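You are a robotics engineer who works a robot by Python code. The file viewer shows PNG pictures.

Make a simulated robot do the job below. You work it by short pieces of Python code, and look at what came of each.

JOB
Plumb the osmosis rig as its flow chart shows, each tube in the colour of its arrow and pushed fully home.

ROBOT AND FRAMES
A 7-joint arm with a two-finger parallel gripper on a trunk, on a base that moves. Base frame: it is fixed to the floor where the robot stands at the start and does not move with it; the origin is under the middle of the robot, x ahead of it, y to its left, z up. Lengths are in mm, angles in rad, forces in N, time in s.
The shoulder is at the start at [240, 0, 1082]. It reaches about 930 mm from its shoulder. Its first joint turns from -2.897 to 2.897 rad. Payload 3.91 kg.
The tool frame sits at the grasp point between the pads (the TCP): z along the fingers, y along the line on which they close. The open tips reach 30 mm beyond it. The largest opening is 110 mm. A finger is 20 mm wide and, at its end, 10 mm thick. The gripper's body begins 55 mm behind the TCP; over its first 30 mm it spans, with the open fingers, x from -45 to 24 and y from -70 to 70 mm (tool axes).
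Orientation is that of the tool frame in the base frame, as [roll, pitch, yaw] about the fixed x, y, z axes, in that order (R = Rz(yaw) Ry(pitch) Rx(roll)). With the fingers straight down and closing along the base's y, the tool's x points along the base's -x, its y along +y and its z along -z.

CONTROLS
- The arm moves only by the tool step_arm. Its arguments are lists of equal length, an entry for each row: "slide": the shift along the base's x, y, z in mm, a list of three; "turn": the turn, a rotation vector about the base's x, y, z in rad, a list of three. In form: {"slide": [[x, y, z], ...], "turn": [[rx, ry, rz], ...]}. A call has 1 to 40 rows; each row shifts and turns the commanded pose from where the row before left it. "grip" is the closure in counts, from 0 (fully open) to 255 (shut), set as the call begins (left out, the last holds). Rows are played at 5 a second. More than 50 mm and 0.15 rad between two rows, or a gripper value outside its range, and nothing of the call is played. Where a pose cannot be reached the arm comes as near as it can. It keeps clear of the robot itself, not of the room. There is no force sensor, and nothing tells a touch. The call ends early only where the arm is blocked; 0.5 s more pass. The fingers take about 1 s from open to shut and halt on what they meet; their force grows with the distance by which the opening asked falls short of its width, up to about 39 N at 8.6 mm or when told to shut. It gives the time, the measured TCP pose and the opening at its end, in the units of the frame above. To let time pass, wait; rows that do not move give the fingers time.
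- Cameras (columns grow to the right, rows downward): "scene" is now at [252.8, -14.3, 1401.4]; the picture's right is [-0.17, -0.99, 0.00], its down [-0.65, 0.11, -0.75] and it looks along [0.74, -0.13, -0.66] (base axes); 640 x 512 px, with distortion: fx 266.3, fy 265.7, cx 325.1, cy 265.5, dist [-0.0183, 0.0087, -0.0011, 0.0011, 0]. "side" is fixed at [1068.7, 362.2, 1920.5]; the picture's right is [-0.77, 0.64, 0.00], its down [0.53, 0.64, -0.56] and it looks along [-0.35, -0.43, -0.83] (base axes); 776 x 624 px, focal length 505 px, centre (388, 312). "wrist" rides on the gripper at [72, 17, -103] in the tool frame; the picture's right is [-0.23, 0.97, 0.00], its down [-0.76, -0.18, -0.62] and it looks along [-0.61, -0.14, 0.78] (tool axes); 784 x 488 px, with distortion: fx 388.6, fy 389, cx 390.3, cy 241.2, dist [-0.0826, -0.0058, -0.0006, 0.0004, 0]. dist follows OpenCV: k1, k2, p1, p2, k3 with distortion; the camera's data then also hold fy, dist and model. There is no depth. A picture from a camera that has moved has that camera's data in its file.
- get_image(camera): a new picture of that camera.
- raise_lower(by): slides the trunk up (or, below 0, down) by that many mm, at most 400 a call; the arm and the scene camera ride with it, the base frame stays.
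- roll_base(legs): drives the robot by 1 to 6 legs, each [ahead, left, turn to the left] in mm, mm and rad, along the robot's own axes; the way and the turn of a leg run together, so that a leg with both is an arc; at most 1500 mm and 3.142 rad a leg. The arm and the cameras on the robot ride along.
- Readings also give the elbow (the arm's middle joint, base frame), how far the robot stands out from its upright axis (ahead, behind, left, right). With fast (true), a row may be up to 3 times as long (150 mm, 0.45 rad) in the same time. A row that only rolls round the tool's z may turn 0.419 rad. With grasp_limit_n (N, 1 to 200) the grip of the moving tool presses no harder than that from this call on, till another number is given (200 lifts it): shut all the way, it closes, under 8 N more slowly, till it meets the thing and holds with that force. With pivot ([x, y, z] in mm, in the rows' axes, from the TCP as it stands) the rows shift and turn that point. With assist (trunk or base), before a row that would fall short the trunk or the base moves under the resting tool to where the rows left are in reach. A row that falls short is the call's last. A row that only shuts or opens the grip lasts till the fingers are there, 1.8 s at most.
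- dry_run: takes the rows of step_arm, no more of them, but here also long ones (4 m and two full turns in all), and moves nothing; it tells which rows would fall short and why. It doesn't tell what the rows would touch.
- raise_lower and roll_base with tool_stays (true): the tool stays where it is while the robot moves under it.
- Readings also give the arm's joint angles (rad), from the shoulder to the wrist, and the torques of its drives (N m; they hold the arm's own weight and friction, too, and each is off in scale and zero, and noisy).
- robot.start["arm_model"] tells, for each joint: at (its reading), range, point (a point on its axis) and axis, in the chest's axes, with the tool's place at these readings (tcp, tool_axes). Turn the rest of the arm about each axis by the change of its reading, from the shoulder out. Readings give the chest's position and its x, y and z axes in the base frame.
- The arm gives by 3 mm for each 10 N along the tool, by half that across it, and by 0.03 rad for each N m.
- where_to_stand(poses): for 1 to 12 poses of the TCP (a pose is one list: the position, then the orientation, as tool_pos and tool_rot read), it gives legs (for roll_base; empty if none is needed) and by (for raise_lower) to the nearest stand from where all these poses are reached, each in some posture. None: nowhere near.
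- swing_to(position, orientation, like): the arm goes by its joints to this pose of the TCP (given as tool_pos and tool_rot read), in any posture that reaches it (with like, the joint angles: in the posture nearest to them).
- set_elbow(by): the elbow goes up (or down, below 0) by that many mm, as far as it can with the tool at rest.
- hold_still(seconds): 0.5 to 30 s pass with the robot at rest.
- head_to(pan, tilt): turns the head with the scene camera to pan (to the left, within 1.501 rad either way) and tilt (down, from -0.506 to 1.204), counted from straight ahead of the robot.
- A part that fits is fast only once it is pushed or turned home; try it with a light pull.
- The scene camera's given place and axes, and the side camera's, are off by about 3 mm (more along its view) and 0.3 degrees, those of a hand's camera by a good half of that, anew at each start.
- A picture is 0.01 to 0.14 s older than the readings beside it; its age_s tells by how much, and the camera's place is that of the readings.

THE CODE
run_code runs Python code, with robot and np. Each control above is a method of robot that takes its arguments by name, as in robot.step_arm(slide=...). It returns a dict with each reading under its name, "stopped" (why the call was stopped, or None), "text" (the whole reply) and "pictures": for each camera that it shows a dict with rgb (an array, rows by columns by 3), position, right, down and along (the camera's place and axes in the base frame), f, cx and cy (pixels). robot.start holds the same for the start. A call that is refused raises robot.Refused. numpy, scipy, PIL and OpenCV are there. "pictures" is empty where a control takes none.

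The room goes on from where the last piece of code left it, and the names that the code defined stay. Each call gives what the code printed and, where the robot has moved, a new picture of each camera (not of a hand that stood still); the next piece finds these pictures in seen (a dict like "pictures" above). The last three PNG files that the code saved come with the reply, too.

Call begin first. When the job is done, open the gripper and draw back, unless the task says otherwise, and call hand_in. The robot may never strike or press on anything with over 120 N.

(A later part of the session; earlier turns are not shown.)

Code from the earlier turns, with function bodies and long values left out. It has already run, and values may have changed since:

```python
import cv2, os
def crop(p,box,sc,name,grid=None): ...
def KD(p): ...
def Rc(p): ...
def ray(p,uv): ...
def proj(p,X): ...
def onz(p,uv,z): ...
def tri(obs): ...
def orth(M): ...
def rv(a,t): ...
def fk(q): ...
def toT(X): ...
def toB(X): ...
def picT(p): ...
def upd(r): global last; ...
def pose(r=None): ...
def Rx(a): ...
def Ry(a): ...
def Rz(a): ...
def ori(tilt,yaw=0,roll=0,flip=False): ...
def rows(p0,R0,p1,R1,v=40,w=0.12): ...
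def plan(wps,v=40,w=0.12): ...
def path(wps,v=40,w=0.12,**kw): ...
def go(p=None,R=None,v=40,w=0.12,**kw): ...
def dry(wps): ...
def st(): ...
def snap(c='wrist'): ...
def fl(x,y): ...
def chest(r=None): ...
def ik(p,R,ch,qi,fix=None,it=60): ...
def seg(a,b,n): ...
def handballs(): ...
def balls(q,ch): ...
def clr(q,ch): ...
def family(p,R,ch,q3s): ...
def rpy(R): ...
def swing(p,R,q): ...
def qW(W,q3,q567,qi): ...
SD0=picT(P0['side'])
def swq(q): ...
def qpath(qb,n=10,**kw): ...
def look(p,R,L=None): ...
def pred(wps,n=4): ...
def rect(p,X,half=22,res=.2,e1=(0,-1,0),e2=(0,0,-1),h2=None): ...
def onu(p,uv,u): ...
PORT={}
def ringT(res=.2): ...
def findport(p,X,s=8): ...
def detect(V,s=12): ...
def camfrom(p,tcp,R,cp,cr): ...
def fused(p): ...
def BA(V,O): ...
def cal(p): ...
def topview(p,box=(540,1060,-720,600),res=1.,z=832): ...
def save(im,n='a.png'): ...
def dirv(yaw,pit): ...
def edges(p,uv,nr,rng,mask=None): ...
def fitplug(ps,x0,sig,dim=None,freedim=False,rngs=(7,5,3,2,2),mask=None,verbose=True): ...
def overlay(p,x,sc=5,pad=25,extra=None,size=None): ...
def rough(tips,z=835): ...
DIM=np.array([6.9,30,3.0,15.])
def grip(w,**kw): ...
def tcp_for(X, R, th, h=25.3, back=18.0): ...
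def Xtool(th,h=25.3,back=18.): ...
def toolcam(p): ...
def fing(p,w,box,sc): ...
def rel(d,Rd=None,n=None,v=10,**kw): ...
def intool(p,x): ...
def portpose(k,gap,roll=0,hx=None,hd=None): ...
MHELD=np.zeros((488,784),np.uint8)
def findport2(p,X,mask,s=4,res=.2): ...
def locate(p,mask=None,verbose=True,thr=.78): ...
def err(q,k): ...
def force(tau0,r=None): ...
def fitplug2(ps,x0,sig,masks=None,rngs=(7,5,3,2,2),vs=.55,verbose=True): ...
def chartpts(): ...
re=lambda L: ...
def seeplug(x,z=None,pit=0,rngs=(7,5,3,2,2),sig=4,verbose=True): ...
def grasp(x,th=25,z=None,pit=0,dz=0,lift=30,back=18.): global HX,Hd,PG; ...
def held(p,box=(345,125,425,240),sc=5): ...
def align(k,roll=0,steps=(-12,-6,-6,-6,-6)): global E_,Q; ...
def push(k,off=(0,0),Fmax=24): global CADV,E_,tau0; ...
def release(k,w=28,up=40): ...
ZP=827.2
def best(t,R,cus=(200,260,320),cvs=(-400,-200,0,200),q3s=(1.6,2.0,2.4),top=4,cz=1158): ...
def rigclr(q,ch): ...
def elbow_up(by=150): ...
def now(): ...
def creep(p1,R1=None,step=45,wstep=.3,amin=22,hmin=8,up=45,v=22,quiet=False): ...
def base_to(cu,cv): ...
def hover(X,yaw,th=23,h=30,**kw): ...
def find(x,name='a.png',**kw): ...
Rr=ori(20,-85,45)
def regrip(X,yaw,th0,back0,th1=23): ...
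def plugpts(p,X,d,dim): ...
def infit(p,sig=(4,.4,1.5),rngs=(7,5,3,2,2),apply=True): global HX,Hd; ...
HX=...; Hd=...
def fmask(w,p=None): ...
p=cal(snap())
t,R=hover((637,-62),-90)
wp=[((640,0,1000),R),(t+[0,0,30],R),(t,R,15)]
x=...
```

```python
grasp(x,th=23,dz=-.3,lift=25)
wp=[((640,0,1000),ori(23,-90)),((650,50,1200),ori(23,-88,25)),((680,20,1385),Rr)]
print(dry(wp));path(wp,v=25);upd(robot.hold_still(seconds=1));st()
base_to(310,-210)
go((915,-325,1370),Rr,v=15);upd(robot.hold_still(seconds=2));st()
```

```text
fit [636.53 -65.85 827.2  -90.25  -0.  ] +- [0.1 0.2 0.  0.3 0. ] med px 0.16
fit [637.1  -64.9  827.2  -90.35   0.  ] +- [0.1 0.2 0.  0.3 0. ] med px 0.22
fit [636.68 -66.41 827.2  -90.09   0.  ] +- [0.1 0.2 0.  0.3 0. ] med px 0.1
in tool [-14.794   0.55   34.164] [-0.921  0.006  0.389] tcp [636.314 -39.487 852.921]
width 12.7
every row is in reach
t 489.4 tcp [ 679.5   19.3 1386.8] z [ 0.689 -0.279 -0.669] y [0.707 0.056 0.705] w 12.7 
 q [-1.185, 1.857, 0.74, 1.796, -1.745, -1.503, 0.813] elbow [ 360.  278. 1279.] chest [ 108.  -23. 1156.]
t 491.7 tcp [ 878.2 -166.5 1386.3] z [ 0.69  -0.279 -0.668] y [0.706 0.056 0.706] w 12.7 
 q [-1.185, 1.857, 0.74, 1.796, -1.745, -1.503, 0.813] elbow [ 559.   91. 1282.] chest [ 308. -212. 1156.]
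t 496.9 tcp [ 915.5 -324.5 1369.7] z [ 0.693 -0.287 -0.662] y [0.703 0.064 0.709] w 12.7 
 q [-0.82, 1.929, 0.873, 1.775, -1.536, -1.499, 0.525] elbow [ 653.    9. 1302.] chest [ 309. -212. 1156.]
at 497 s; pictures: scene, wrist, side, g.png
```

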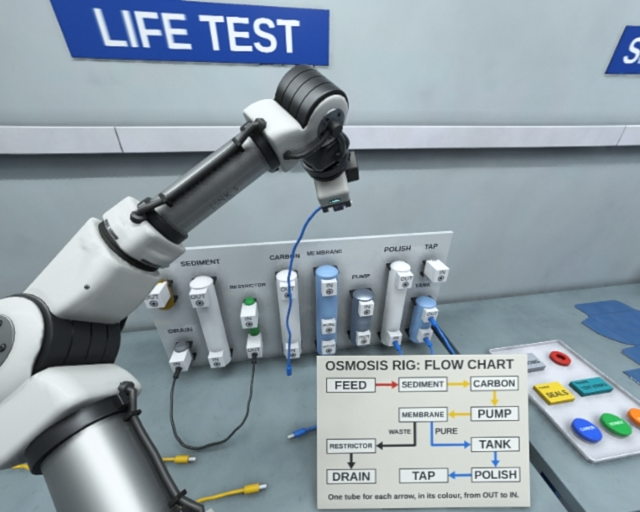

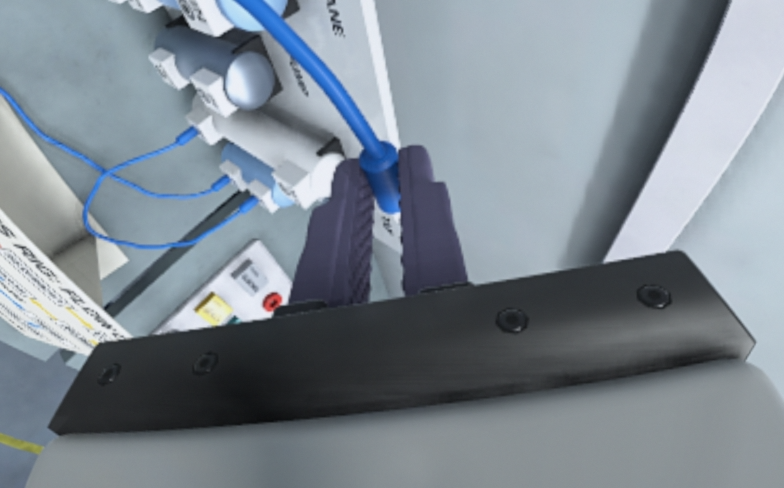

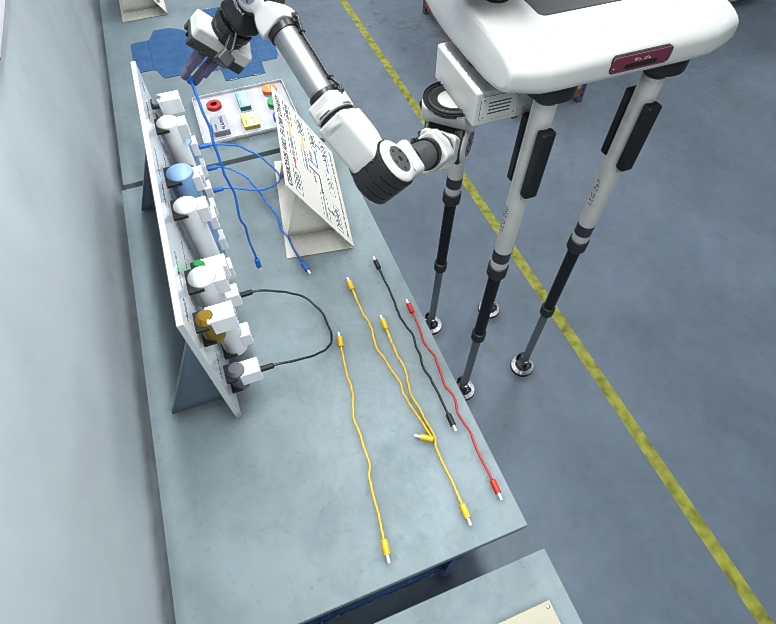

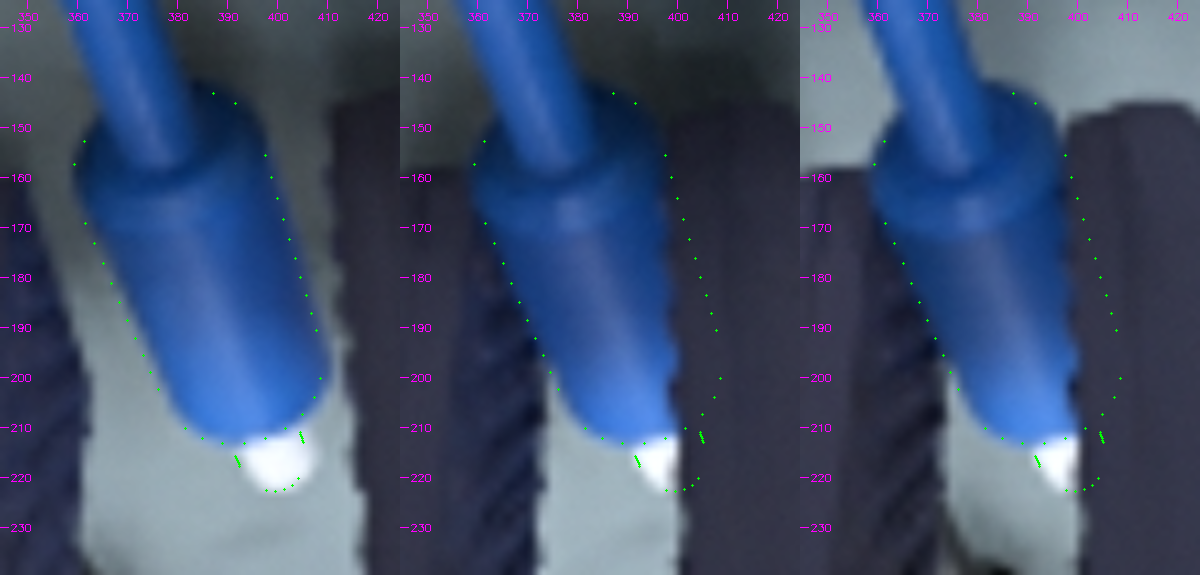

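```python
e_=tri([(picT(seen['scene']),(289,377)),(SD0,(260,269))]);off=e_[0]-pose()[0];print(e_,off)
t0=np.array([930,-185,822.])-off;print(t0)
path([(t0+[0,0,8],Rr),((t0[0],-370,1285),ori(20,-85,40)),((920,-450,1245),ori(22,-75,25))],v=14,w=.08);print(now())
elbow_up(60)
t,R=portpose('polO',42)
creep((912,-510,1190),ori(23,-45,10),v=14,quiet=True) and creep(t,R,v=14,quiet=True)
upd(robot.hold_still(seconds=.5));st();print(now());p=cal(snap());infit(p,(.5,.3,2),rngs=(3,2,2),apply=False);save(held(p),'g.png')
```

```text
(array([ 915.079, -204.449,  894.271]), [array([-0.2,  0.5]), array([-0.4, -0.3])]) [  -0.46   120.034 -475.429]
[ 930.46  -305.034 1297.429]
[206.414 178.62  137.189]
t 509.1 tcp [ 914.5 -534.7 1135.2] z [ 0.389 -0.    -0.921] y [-0.003  1.    -0.001] w 12.7 
 q [-0.175, 1.829, 1.398, 1.566, -1.435, -1.677, -1.389] elbow [ 755. -187. 1252.] chest [ 307. -212. 1156.]
[123.747  93.88  123.097]
infit slide,lift,pitch,y [-0.5   0.08 -0.98 -0.09] n [10, 6, 5, 2, 4] med 0.24
at 509 s; pictures: scene, wrist, side, g.png
```

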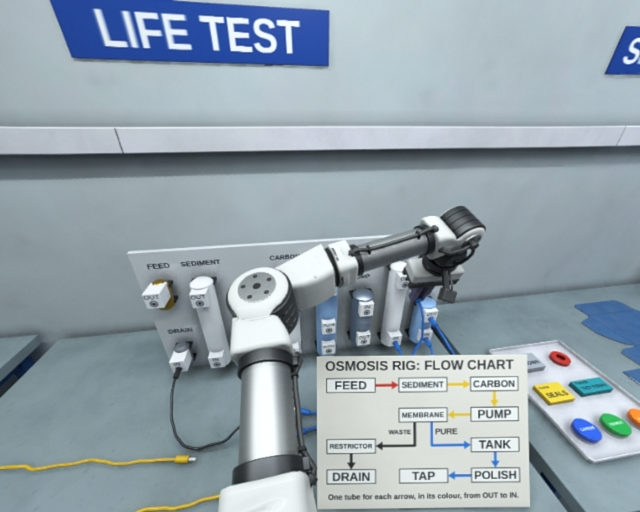

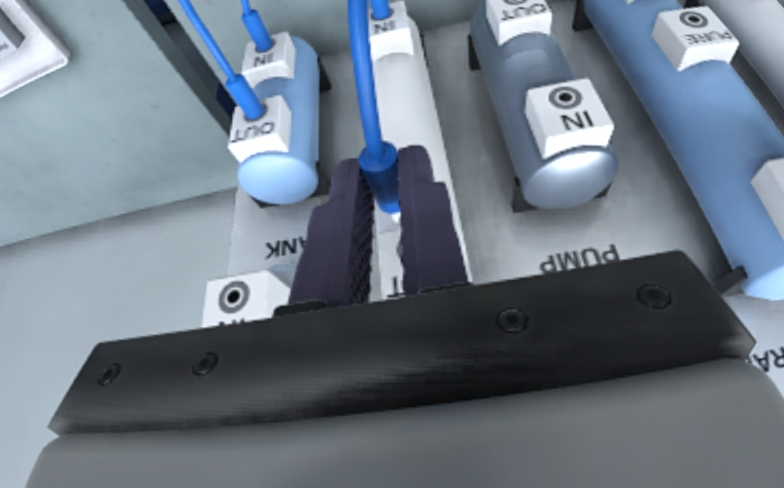

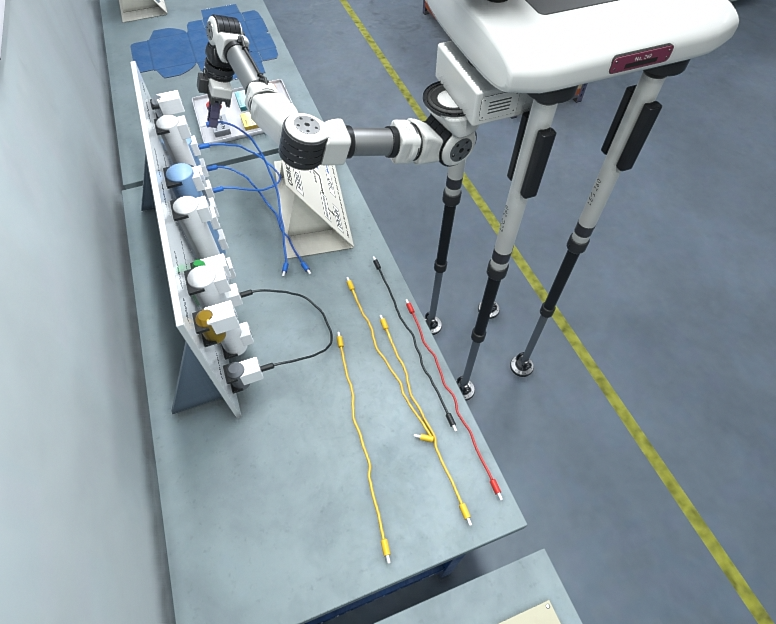

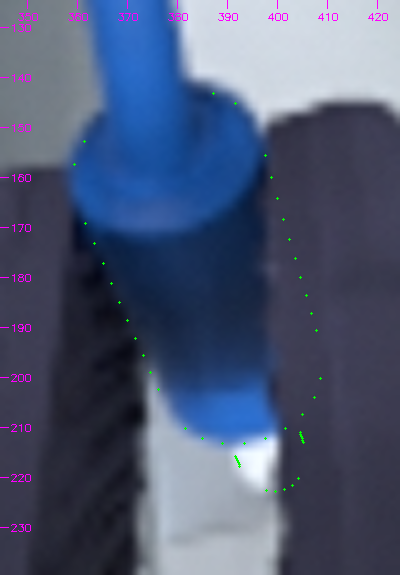

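```python
align('polO');print(now())
if push('polO',(0,-.5)): release('polO')
print(now());save(topview(snap('side'),(700,1000,-720,-100),.5,824),'al.png')
```

```text
e [-11.52   0.73   0.81] [ 0.11 -0.17]
 loc [('tapI', np.float64(0.96), np.float64(1.0), [1.1, 0.3]), ('polO', np.float64(0.99), np.float64(0.2), [0.4, 0.4]), ('pumI', np.float64(0.96), np.float64(1.0), [0.5, 0.4])] corr [-0.4 -0.6 -0.1 -0.4 -0.4 -1.1] res 1.1
  e [-6.2  -1.41 -0.72] [ 0.1  -0.02]
  e [-5.74  1.12  0.31] [ 0.08 -0.04]
  e [-5.92 -0.25  0.2 ] [ 0.12 -0.08]
[124.695 105.628 101.035]
  cmd 5.0 e [ 4.3 -0.3 -0.4] [ 0.1 -0. ] F [ 1.1 -1.1 -0.5] w 12.7
  cmd 14.0 e [10.5 -0.3 -0.4] [ 0.1 -0. ] F [ 6.  -0.8  0.7] w 12.7
  cmd 21.0 e [16.5 -0.6 -0.5] [ 0.3 -0.4] F [10.7 -3.   1.4] w 12.7
  cmd 24.0 e [16.4 -0.6 -0.5] [ 0.3 -0.6] F [17.6 -5.6  1.9] w 12.7
  cmd 27.0 e [16.4 -0.5 -0.6] [ 0.2 -1. ] F [25.5 -9.5  2.6] w 12.7
depth 16.44225870306327
  cmd 13.9 e [16.4 -0.5 -0.4] [0.3 0.8] F [-7.   1.  -0.7] w 12.7
  cmd 16.4 e [16.5 -0.5 -0.4] [0.2 0.6] F [-0.1  0.3 -0.4] w 12.7
OK
[136.854 137.678 101.554]
at 522 s; pictures: scene, wrist, side, p.png, r.png, al.png
```

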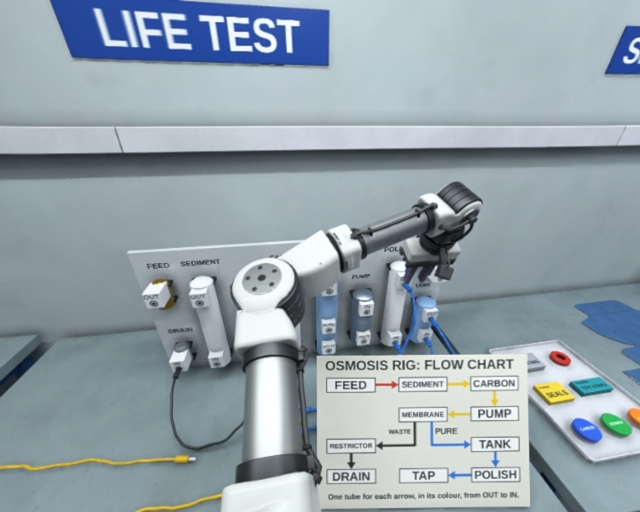

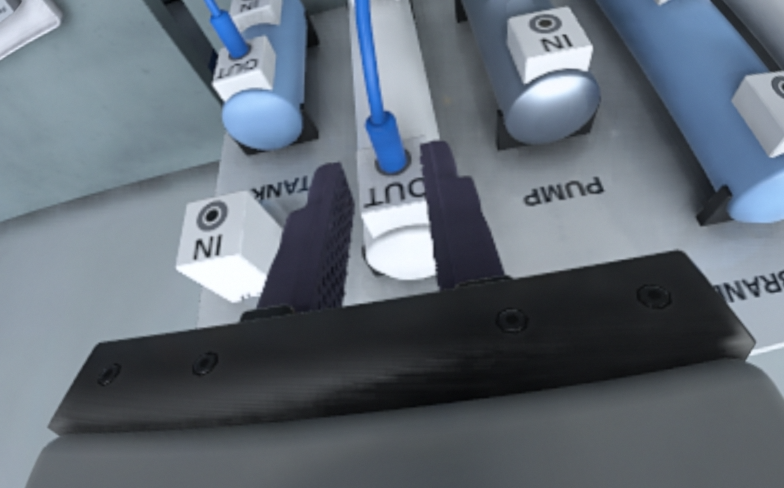

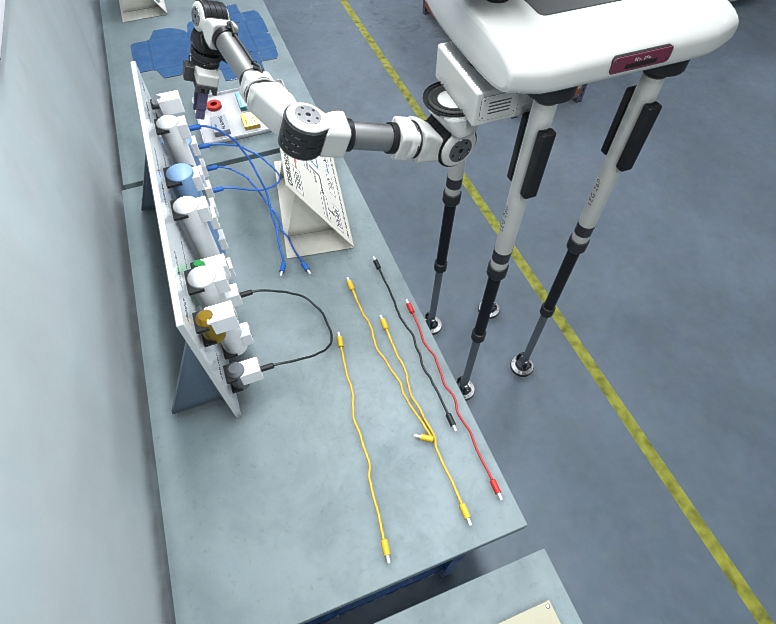

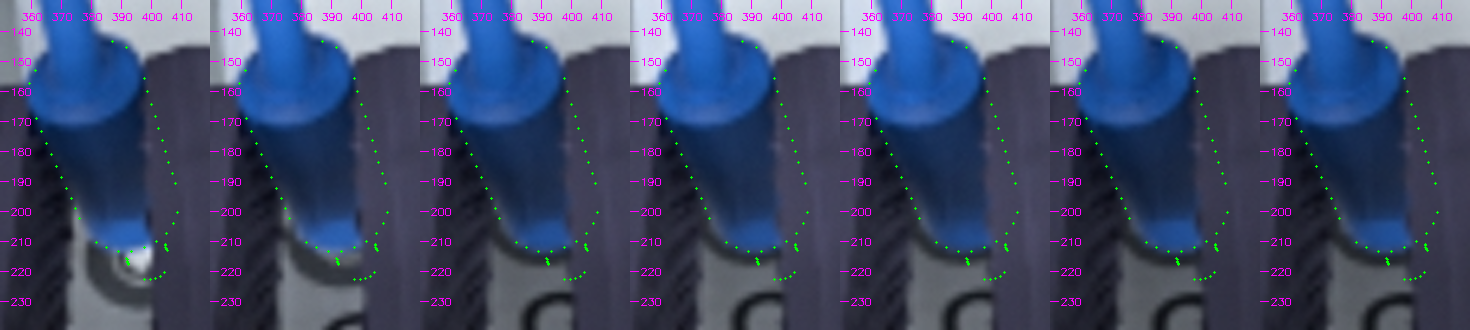

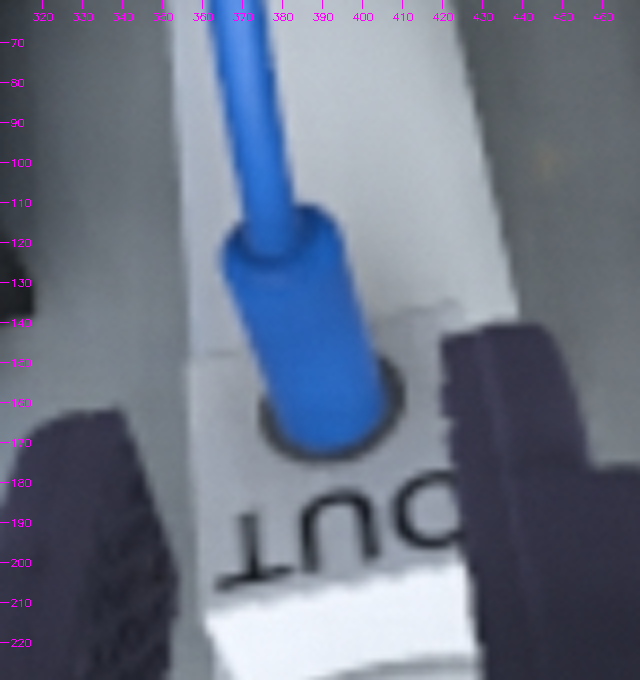

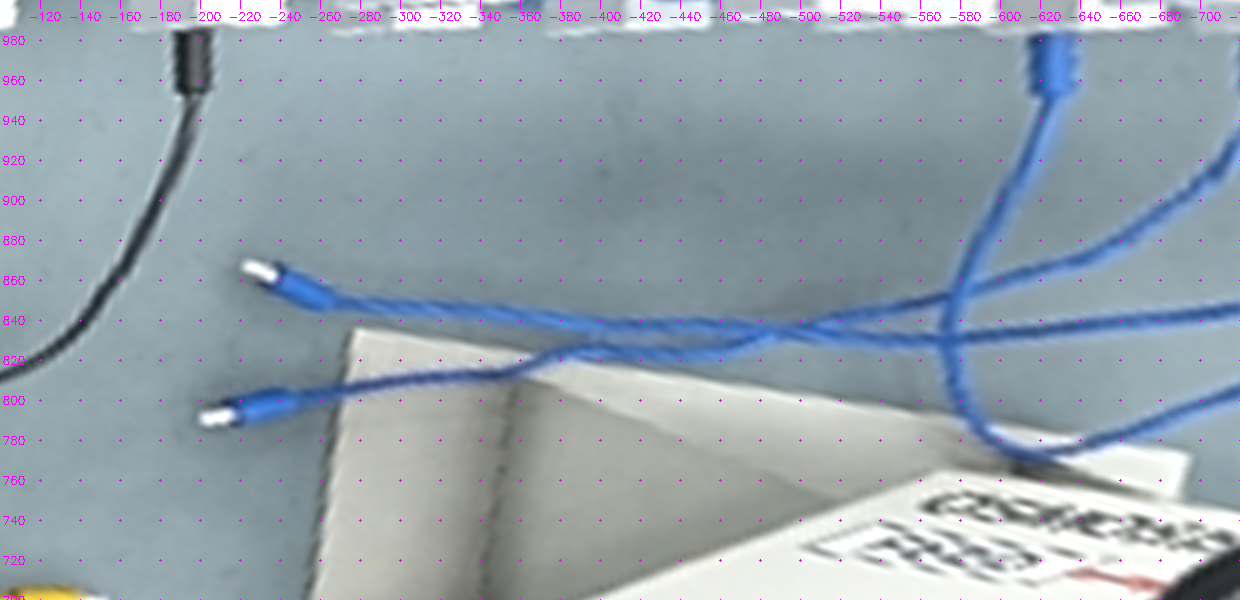

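```python
path([((890,-520,1230),ori(20,0)),((860,-250,1230),ori(10,-20)),((860,-150,1150),ori(10,-50))],v=35)
base_to(310,-20)
W=[];grip(24)
for t,R in [((865,-180,980),ori(5,-70)),((890,-190,960),ori(0,-15)),((890,-200,930),ori(-5,40)),((885,-215,895),ori(-3,65))]:
    if creep(t,R,step=80,wstep=.6,quiet=True):
        upd(robot.hold_still(seconds=.5));W.append(cal(snap()));print(now())
save(np.hstack([topview(p,(820,920,-300,-200),.3,ZP) for p in W]))
```

```text
t 528.4 tcp [ 860.1   44.8 1150.9] z [ 0.109 -0.128 -0.986] y [0.763 0.647 0.001] w 28.3 
 q [-1.169, 1.747, 1.173, 1.883, -1.885, -1.714, 0.065] elbow [ 577.  293. 1234.] chest [ 309.  -18. 1155.]
[94.391 37.632 40.573]
[84.856 65.164 30.936]
[83.46  36.33  11.276]
[57.093 40.023 15.895]
at 545 s; pictures: scene, wrist, side, a.png
```

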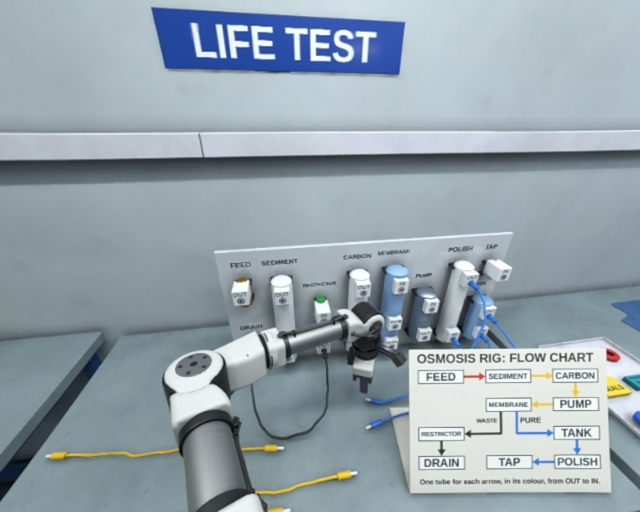

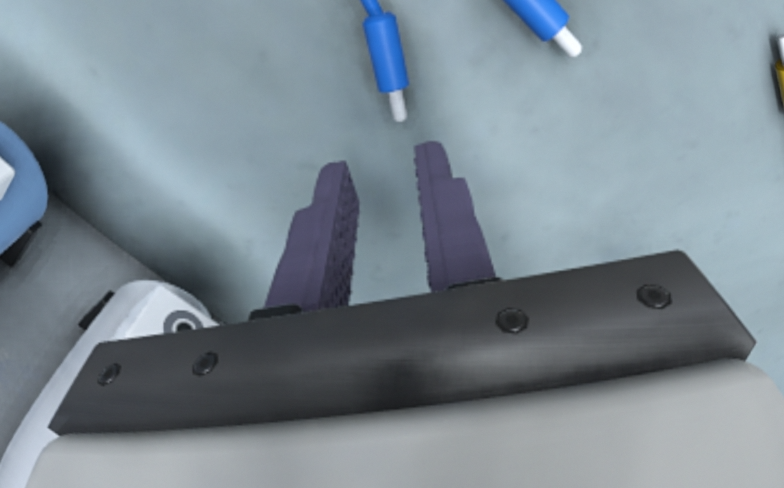

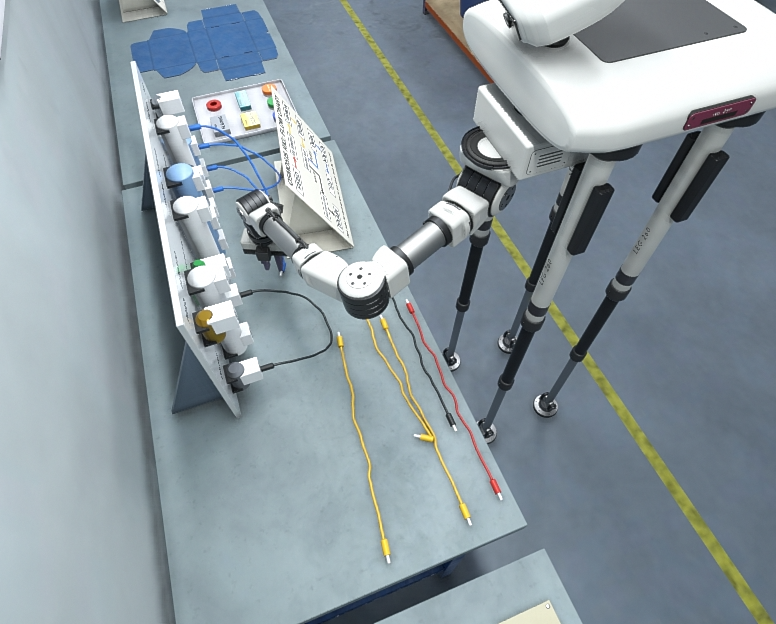

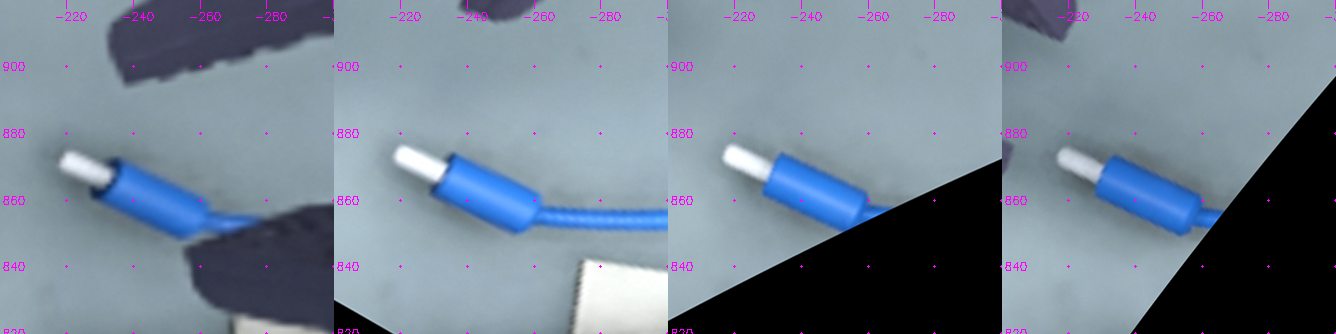

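```python
x,xs=fitplug2(W,[867.5,-231.5,827,66,0],[4,4,3,8,8],masks=[fmask(24)]*4)
R=ori(-2,x[3]);t=tcp_for((x[0],x[1],ZP),R,-2,back=21)
c=pred([(t+[0,0,22],R),(t,R)])
if abs(x[4])<3 and creep(t+[0,0,20],R,v=12,up=0,amin=12):
    x=find((x[0],x[1],x[3]));grasp(x,th=-2,back=21,dz=-1,lift=15);print(now())
```

```text
fit [ 867.74 -231.43  826.4    64.61   -1.29] +- [0.5 0.5 0.9 0.3 1.1] med px 0.17
pred [ 860. -247.  874.] [-0.44  1.4   1.66  1.76 -1.41 -1.49 -2.46] [17. 25.]
pred [ 860. -247.  852.] [-0.44  1.33  1.66  1.74 -1.34 -1.5  -2.44] [18. 25.]
   [ 872. -230.  883.] [35. 36. 28.] [-0.476, 1.452, 1.681, 1.749, -1.459, -1.449, -2.423]
   [ 861. -248.  870.] [17. 24. 41.] [-0.435, 1.452, 1.686, 1.758, -1.452, -1.454, -2.464]
fit [ 867.83 -231.09  827.2    64.73   -0.  ] +- [0.1 0.1 0.  0.4 0. ] med px 0.25
fit [ 867.83 -231.1   827.2    64.76   -0.  ] +- [0.1 0.1 0.  0.4 0. ] med px 0.24
fit [ 868.06 -230.33  827.2    64.58   -0.  ] +- [0.1 0.1 0.  0.3 0. ] med px 0.38
fit [ 868.4  -230.5   827.2    64.61   -0.  ] +- [0.1 0.1 0.  0.3 0. ] med px 0.36
in tool [-17.484   0.08   23.634] [-0.999  0.001 -0.035] tcp [ 861.246 -245.53   851.432]
width 12.3
[17.382 25.656 42.106]
at 550 s; pictures: scene, wrist, side, a.png, g.png
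```

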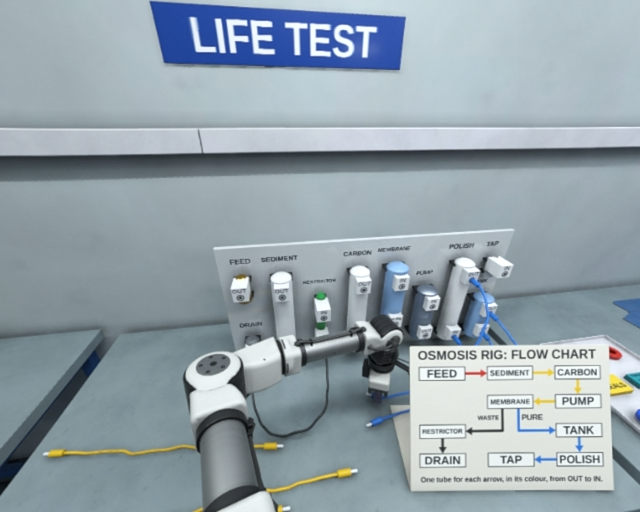

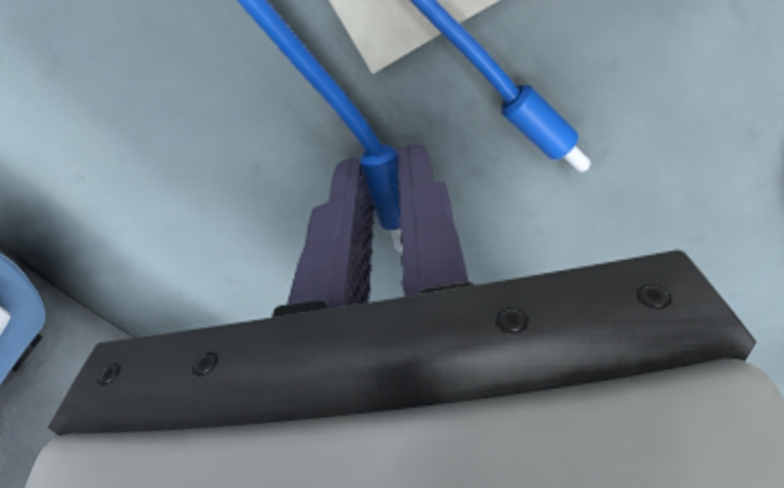

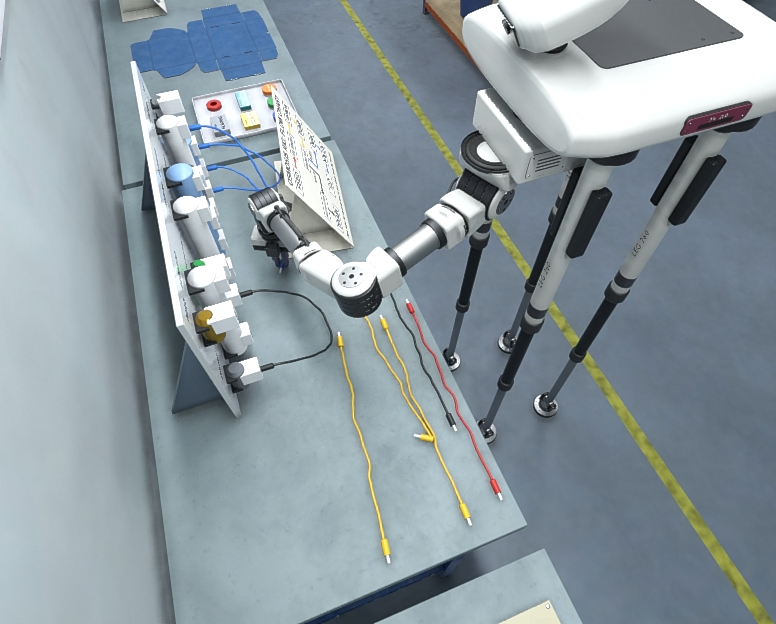

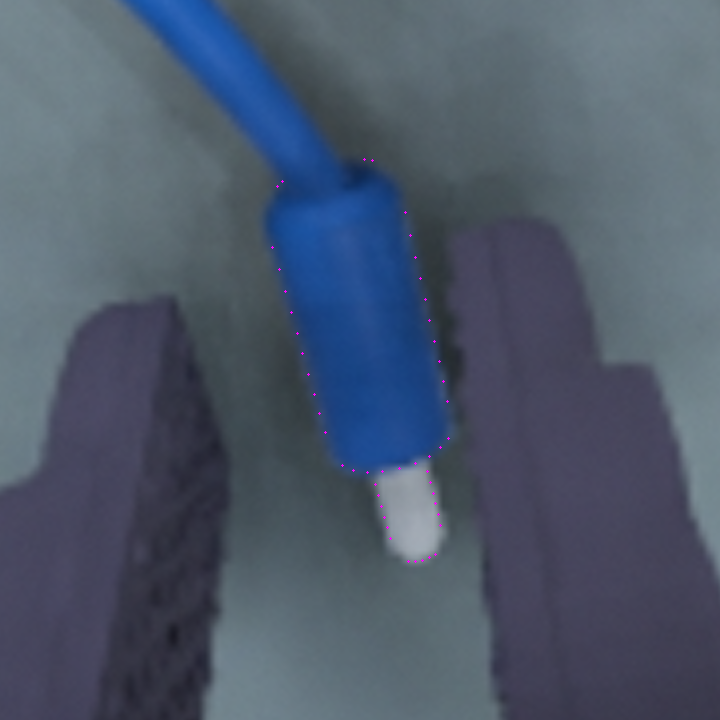

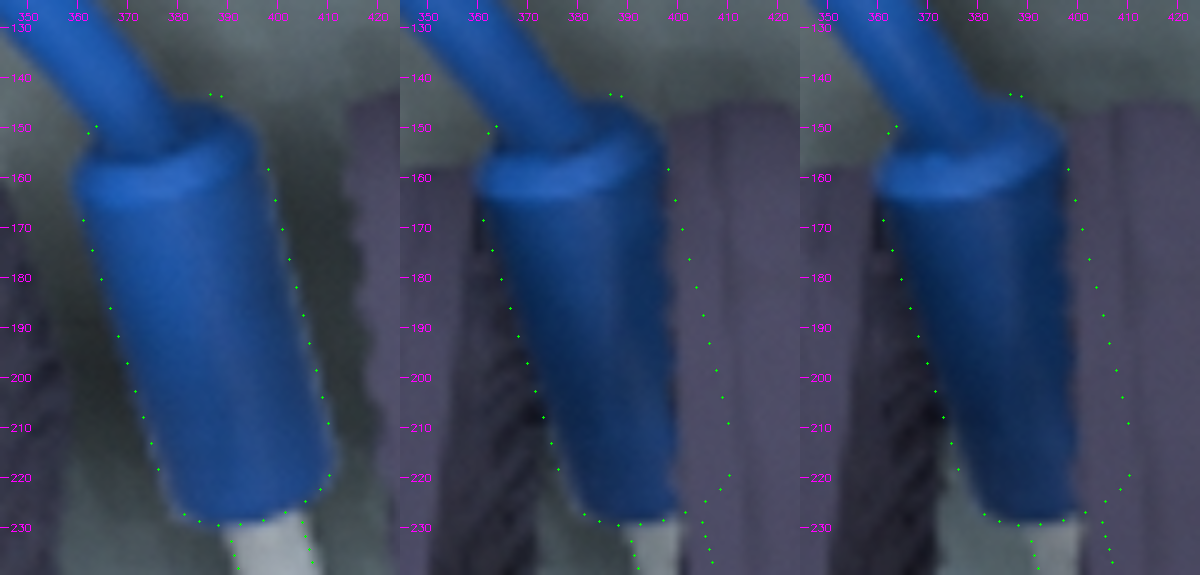

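```python
MBASE=np.zeros((488,784),np.uint8)
for poly in [[(0,488),(45,425),(95,339),(270,312),(468,280),(682,247),(757,340),(784,380),(784,488)],
  [(270,312),(286,303),(309,206),(326,201),(333,165),(345,155),(361,154),(375,199),(374,240),(372,302)],
  [(396,147),(410,142),(427,144),(435,178),(448,180),(470,283),(402,298),(399.5,230)]]:
    cv2.fillPoly(MBASE,[np.round(np.array(poly)).astype(np.int32)],1)
def setmask():
    global MHELD
    M=np.zeros_like(MBASE);uv,_,T=plugpts(toolcam(W[0]),HX,Hd,DIM)
    for sel in((0,2,4),(1,3)): cv2.fillConvexPoly(M,cv2.convexHull(np.round(uv[np.isin(T,sel)]).astype(np.int32)),1)
    MHELD=np.maximum(MBASE,cv2.dilate(M,np.ones((5,5),np.uint8)))
setmask()
ok=creep((888,-255,900),ori(0,65),v=12,up=0,amin=12,quiet=True) and creep((890,-265,1010),ori(0,65),v=15,up=0,amin=12,quiet=True) and creep((885,-290,1140),ori(10,40),v=18,quiet=True)
print(now())
if ok:
    base_to(310,-215);print(now());elbow_up(60)
    t,R=portpose('tapI',42);print(t)
    creep((875,-533,1175),ori(10,10),quiet=True) and creep((875,-620,1170),ori(5,-10),quiet=True) and creep(t,R,quiet=True)
    upd(robot.hold_still(seconds=.7));st();print(now());p=cal(snap());infit(p,(.5,.3,2),rngs=(3,2,2),apply=False);save(held(p,(345,125,425,280)),'g.png')
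```

```text
[199.116 100.604 107.617]
t 560.3 tcp [ 888.2 -487.1 1139.5] z [ 0.128  0.108 -0.986] y [-0.644  0.765  0.001] w 12.3 
 q [-0.229, 1.854, 1.375, 1.531, -1.696, -1.845, -2.021] elbow [ 751. -170. 1258.] chest [ 312. -217. 1153.]
[135.242 113.901 102.17 ]
[ 924.875 -632.993 1144.651]
t 568.2 tcp [ 926.5 -635.4 1144.8] z [-0.04   0.004 -0.999] y [-0.004  1.     0.005] w 12.3 
 q [0.288, 1.855, 1.517, 0.738, -1.761, -1.838, -1.066] elbow [ 733. -349. 1257.] chest [ 311. -217. 1155.]
[115.311 171.202  77.8  ]
infit slide,lift,pitch,y [0.38 0.11 2.06 0.08] n [6, 6, 5, 1, 4] med 0.37
at 568 s; pictures: scene, wrist, side, g.png
```

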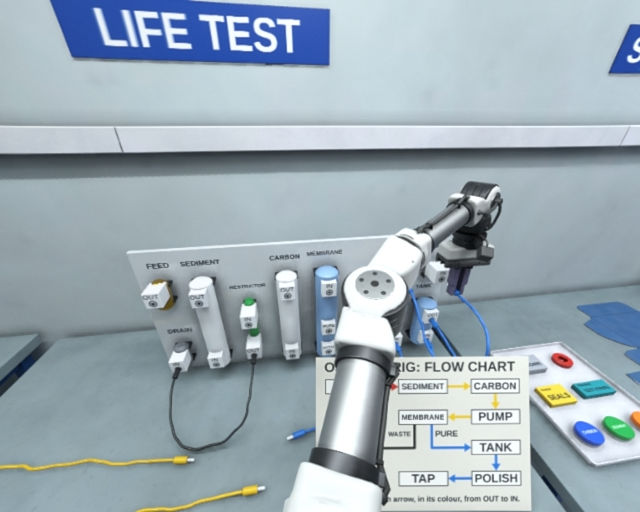

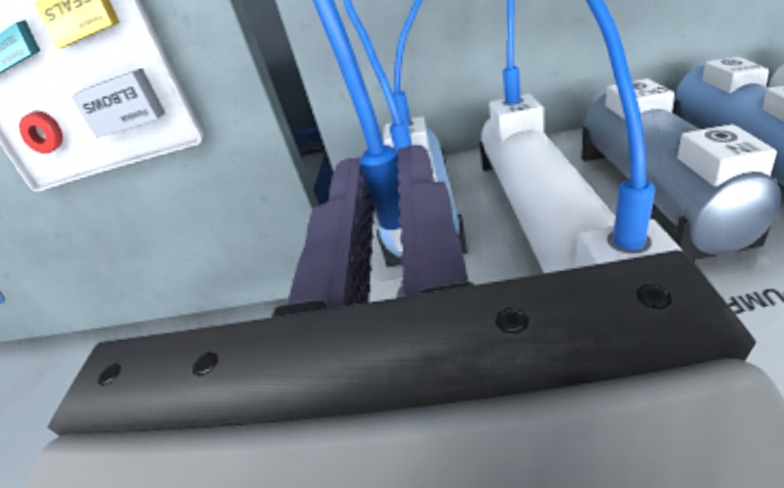

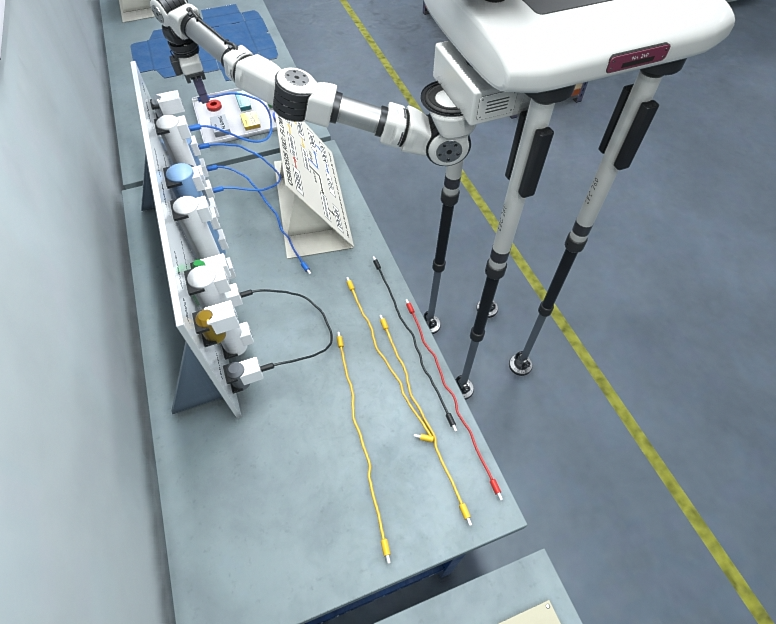

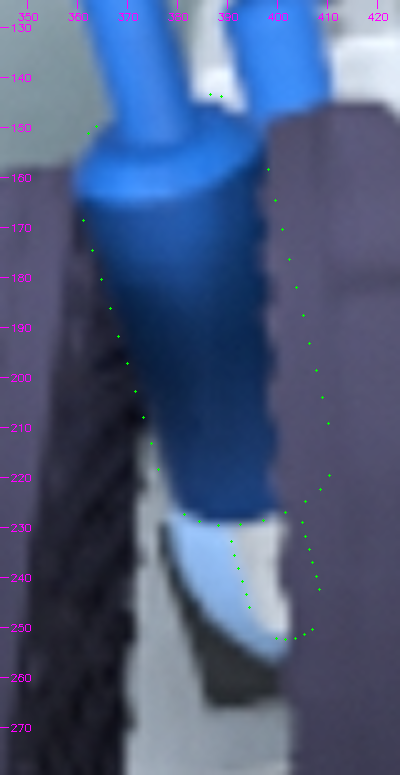

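```python
align('tapI');print(now());save(held(Q,(345,150,435,310),6),'al.png')
q=toolcam(Q);print(proj(Q,PORT['tapI']))
```

```text
e [-13.19  -0.15   0.29] [-0.34  0.15]
 loc [('tapI', np.float64(0.94), np.float64(0.3), [0.4, 1.7]), ('pumI', np.float64(0.89), np.float64(1.0), [-0.2, 1.1])] corr [-0.5 -0.2 -0.8  0.6 -0.3 -1. ] res 0.8
  e [-5.14 -0.4  -0.65] [ 0.41 -0.  ]
[114.332 181.174  58.105]
[406.034 258.841]
at 570 s; pictures: scene, wrist, side, al.png
```

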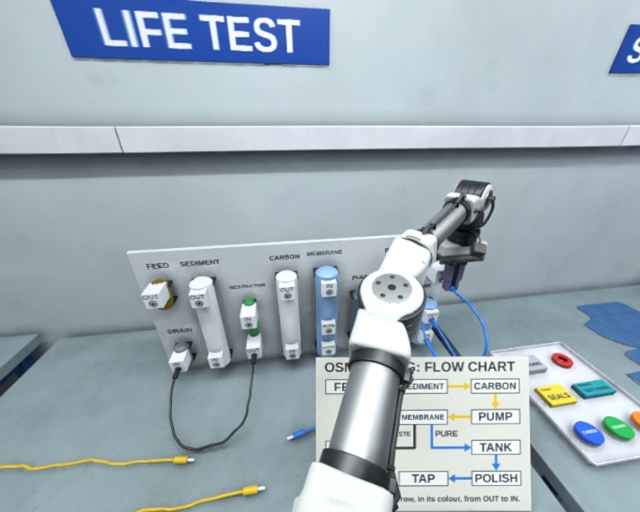

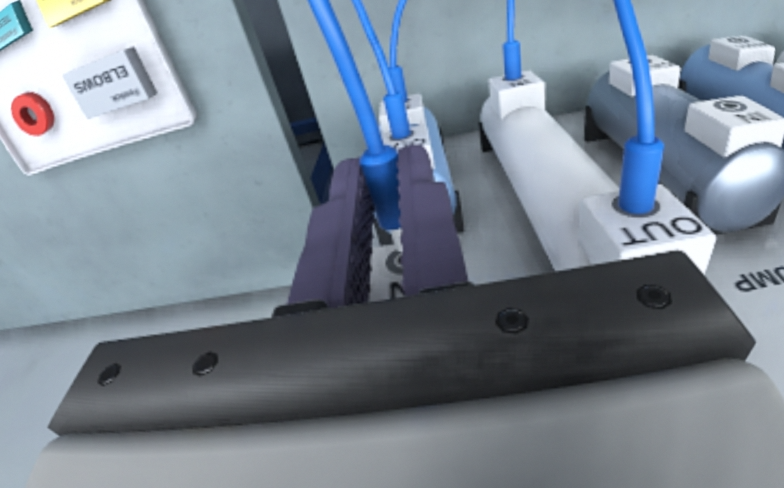

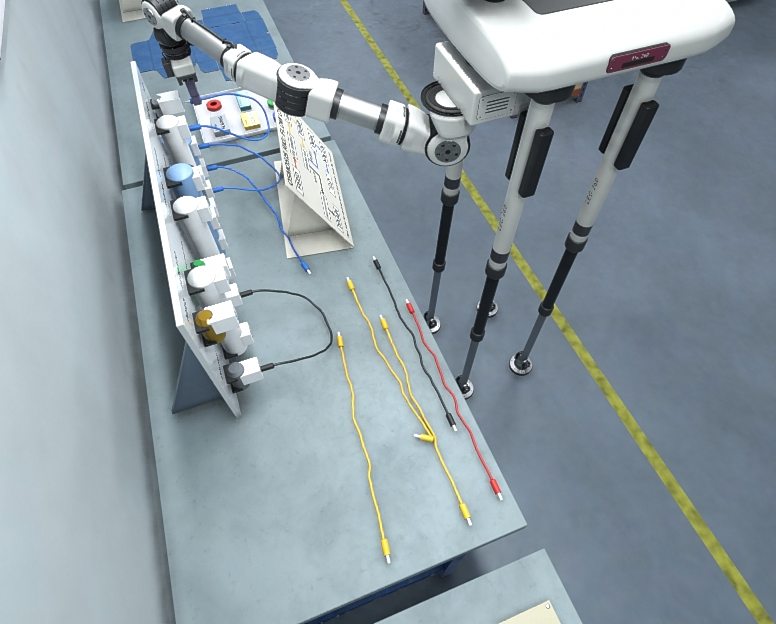

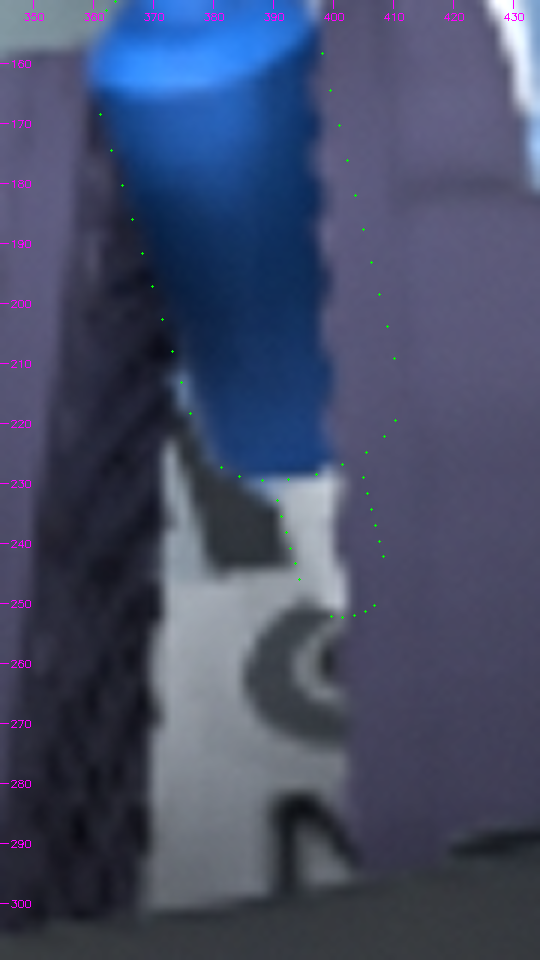

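```python
if push('tapI',(0,-.2)): release('tapI')
print(now())
```

```text
cmd 5.0 e [ 4.   0.  -0.2] [ 0.2 -0.2] F [2.4 1.6 0.9] w 12.3
  cmd 14.0 e [ 9.4 -0.3  0.3] [ 0.2 -0.3] F [7.1 1.5 1.1] w 12.3
  cmd 21.0 e [ 9.3 -0.2  0.5] [ 0.1 -0.4] F [7.2 2.8 1.2] w 12.3
  cmd 24.0 e [10.2  0.1  0.1] [-0.  -0.5] F [6.8 5.2 1.6] w 12.3
  cmd 27.0 e [10.2  0.   0.1] [-0.  -0.5] F [6.8 5.3 1.2] w 12.3
  cmd 30.0 e [10.4  0.2 -0.2] [-0.1 -0.5] F [8.6 6.1 2.1] w 12.3
  cmd 33.0 e [10.6  0.1 -0.2] [-0.2 -0.5] F [8.7 5.9 1.5] w 12.3
depth 10.56546372867114
  cmd 8.1 e [-9.5  6.   0.8] [0.4 0.1] F [-0.3  0.1  0.4] w 12.3
  cmd 6.6 e [-10.6   6.    0.6] [0.4 0.1] F [-0.1 -0.2  0.7] w 12.3
  cmd 10.6 e [-7.3  5.2  0.6] [0.4 0. ] F [ 0.3  0.2 -0.4] w 12.3
CHECK
[117.069 181.534  58.497]
at 578 s; pictures: scene, wrist, side
```

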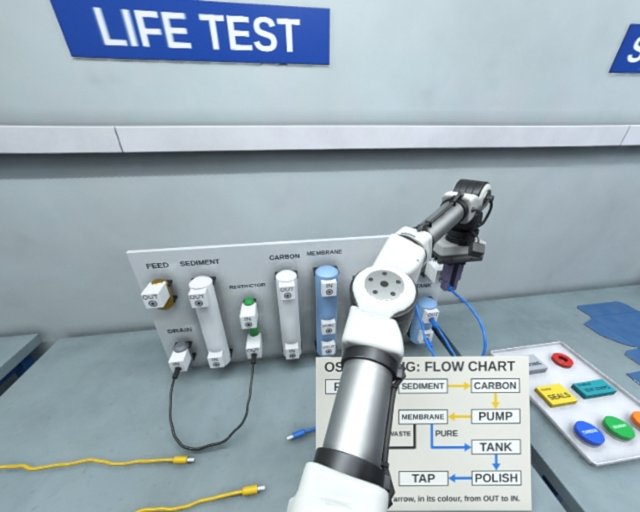

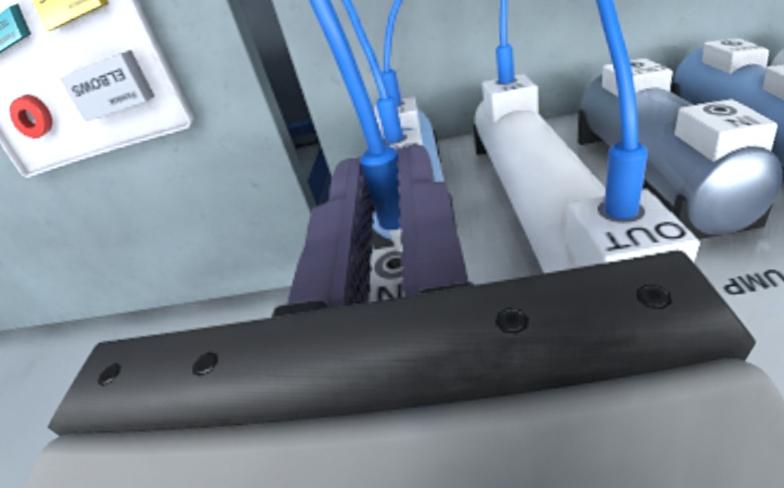

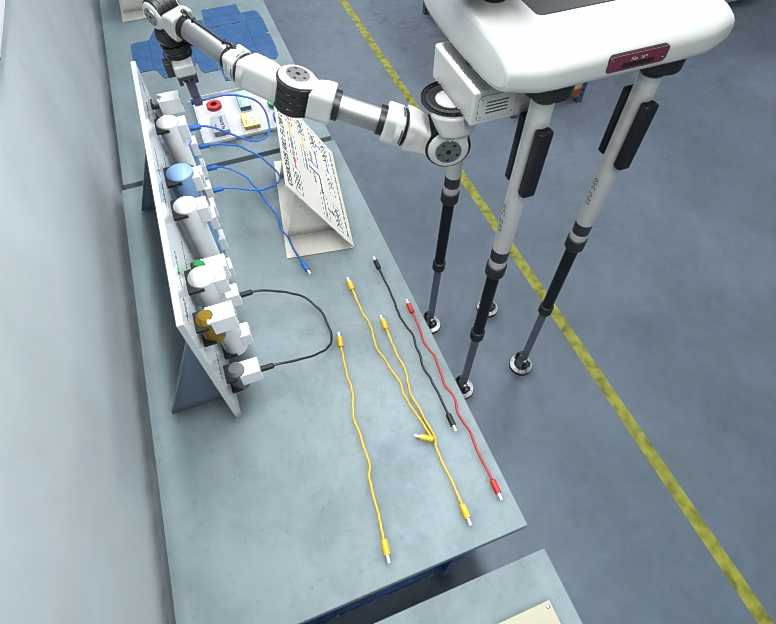

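```python
st();print(dry([(pose()[0]+[40,0,0],None)]))
rel((-25,0,0))
r=upd(robot.roll_base(legs=[[0,-190,0]],tool_stays=True));st();print(now())
print(dry([(pose()[0]+[70,0,0],None)]))
```

```text
t 578.3 tcp [ 945.7 -628.1 1145.5] z [-0.035 -0.004 -0.999] y [-0.009  1.    -0.004] w 12.3 
 q [0.319, 1.866, 1.564, 0.632, -1.775, -1.827, -0.988] elbow [ 729. -359. 1260.] chest [ 312. -218. 1154.]
would fall short: row 1 (row 1: the arm is stretched; short by 17.0 mm and 0.0 rad; no clear posture reaches the last pose from here; it does with the base 100.0 mm ahead and 0.0 to the left; it does with the tool turned by [-0.157, -0.506, 0.0] rad about the base axes; with assist the robot looks for a place from which the rows are in reach)
t 583.7 tcp [ 921.3 -621.5 1144.8] z [-0.035 -0.004 -0.999] y [-0.013  1.    -0.004] w 12.3 
 q [-0.347, 1.89, 1.419, 1.415, -1.901, -1.773, -1.134] elbow [ 745. -318. 1270.] chest [ 312. -405. 1152.]
[125.348 165.184  83.432]
every row is in reach
at 584 s; pictures: scene, wrist, side
```

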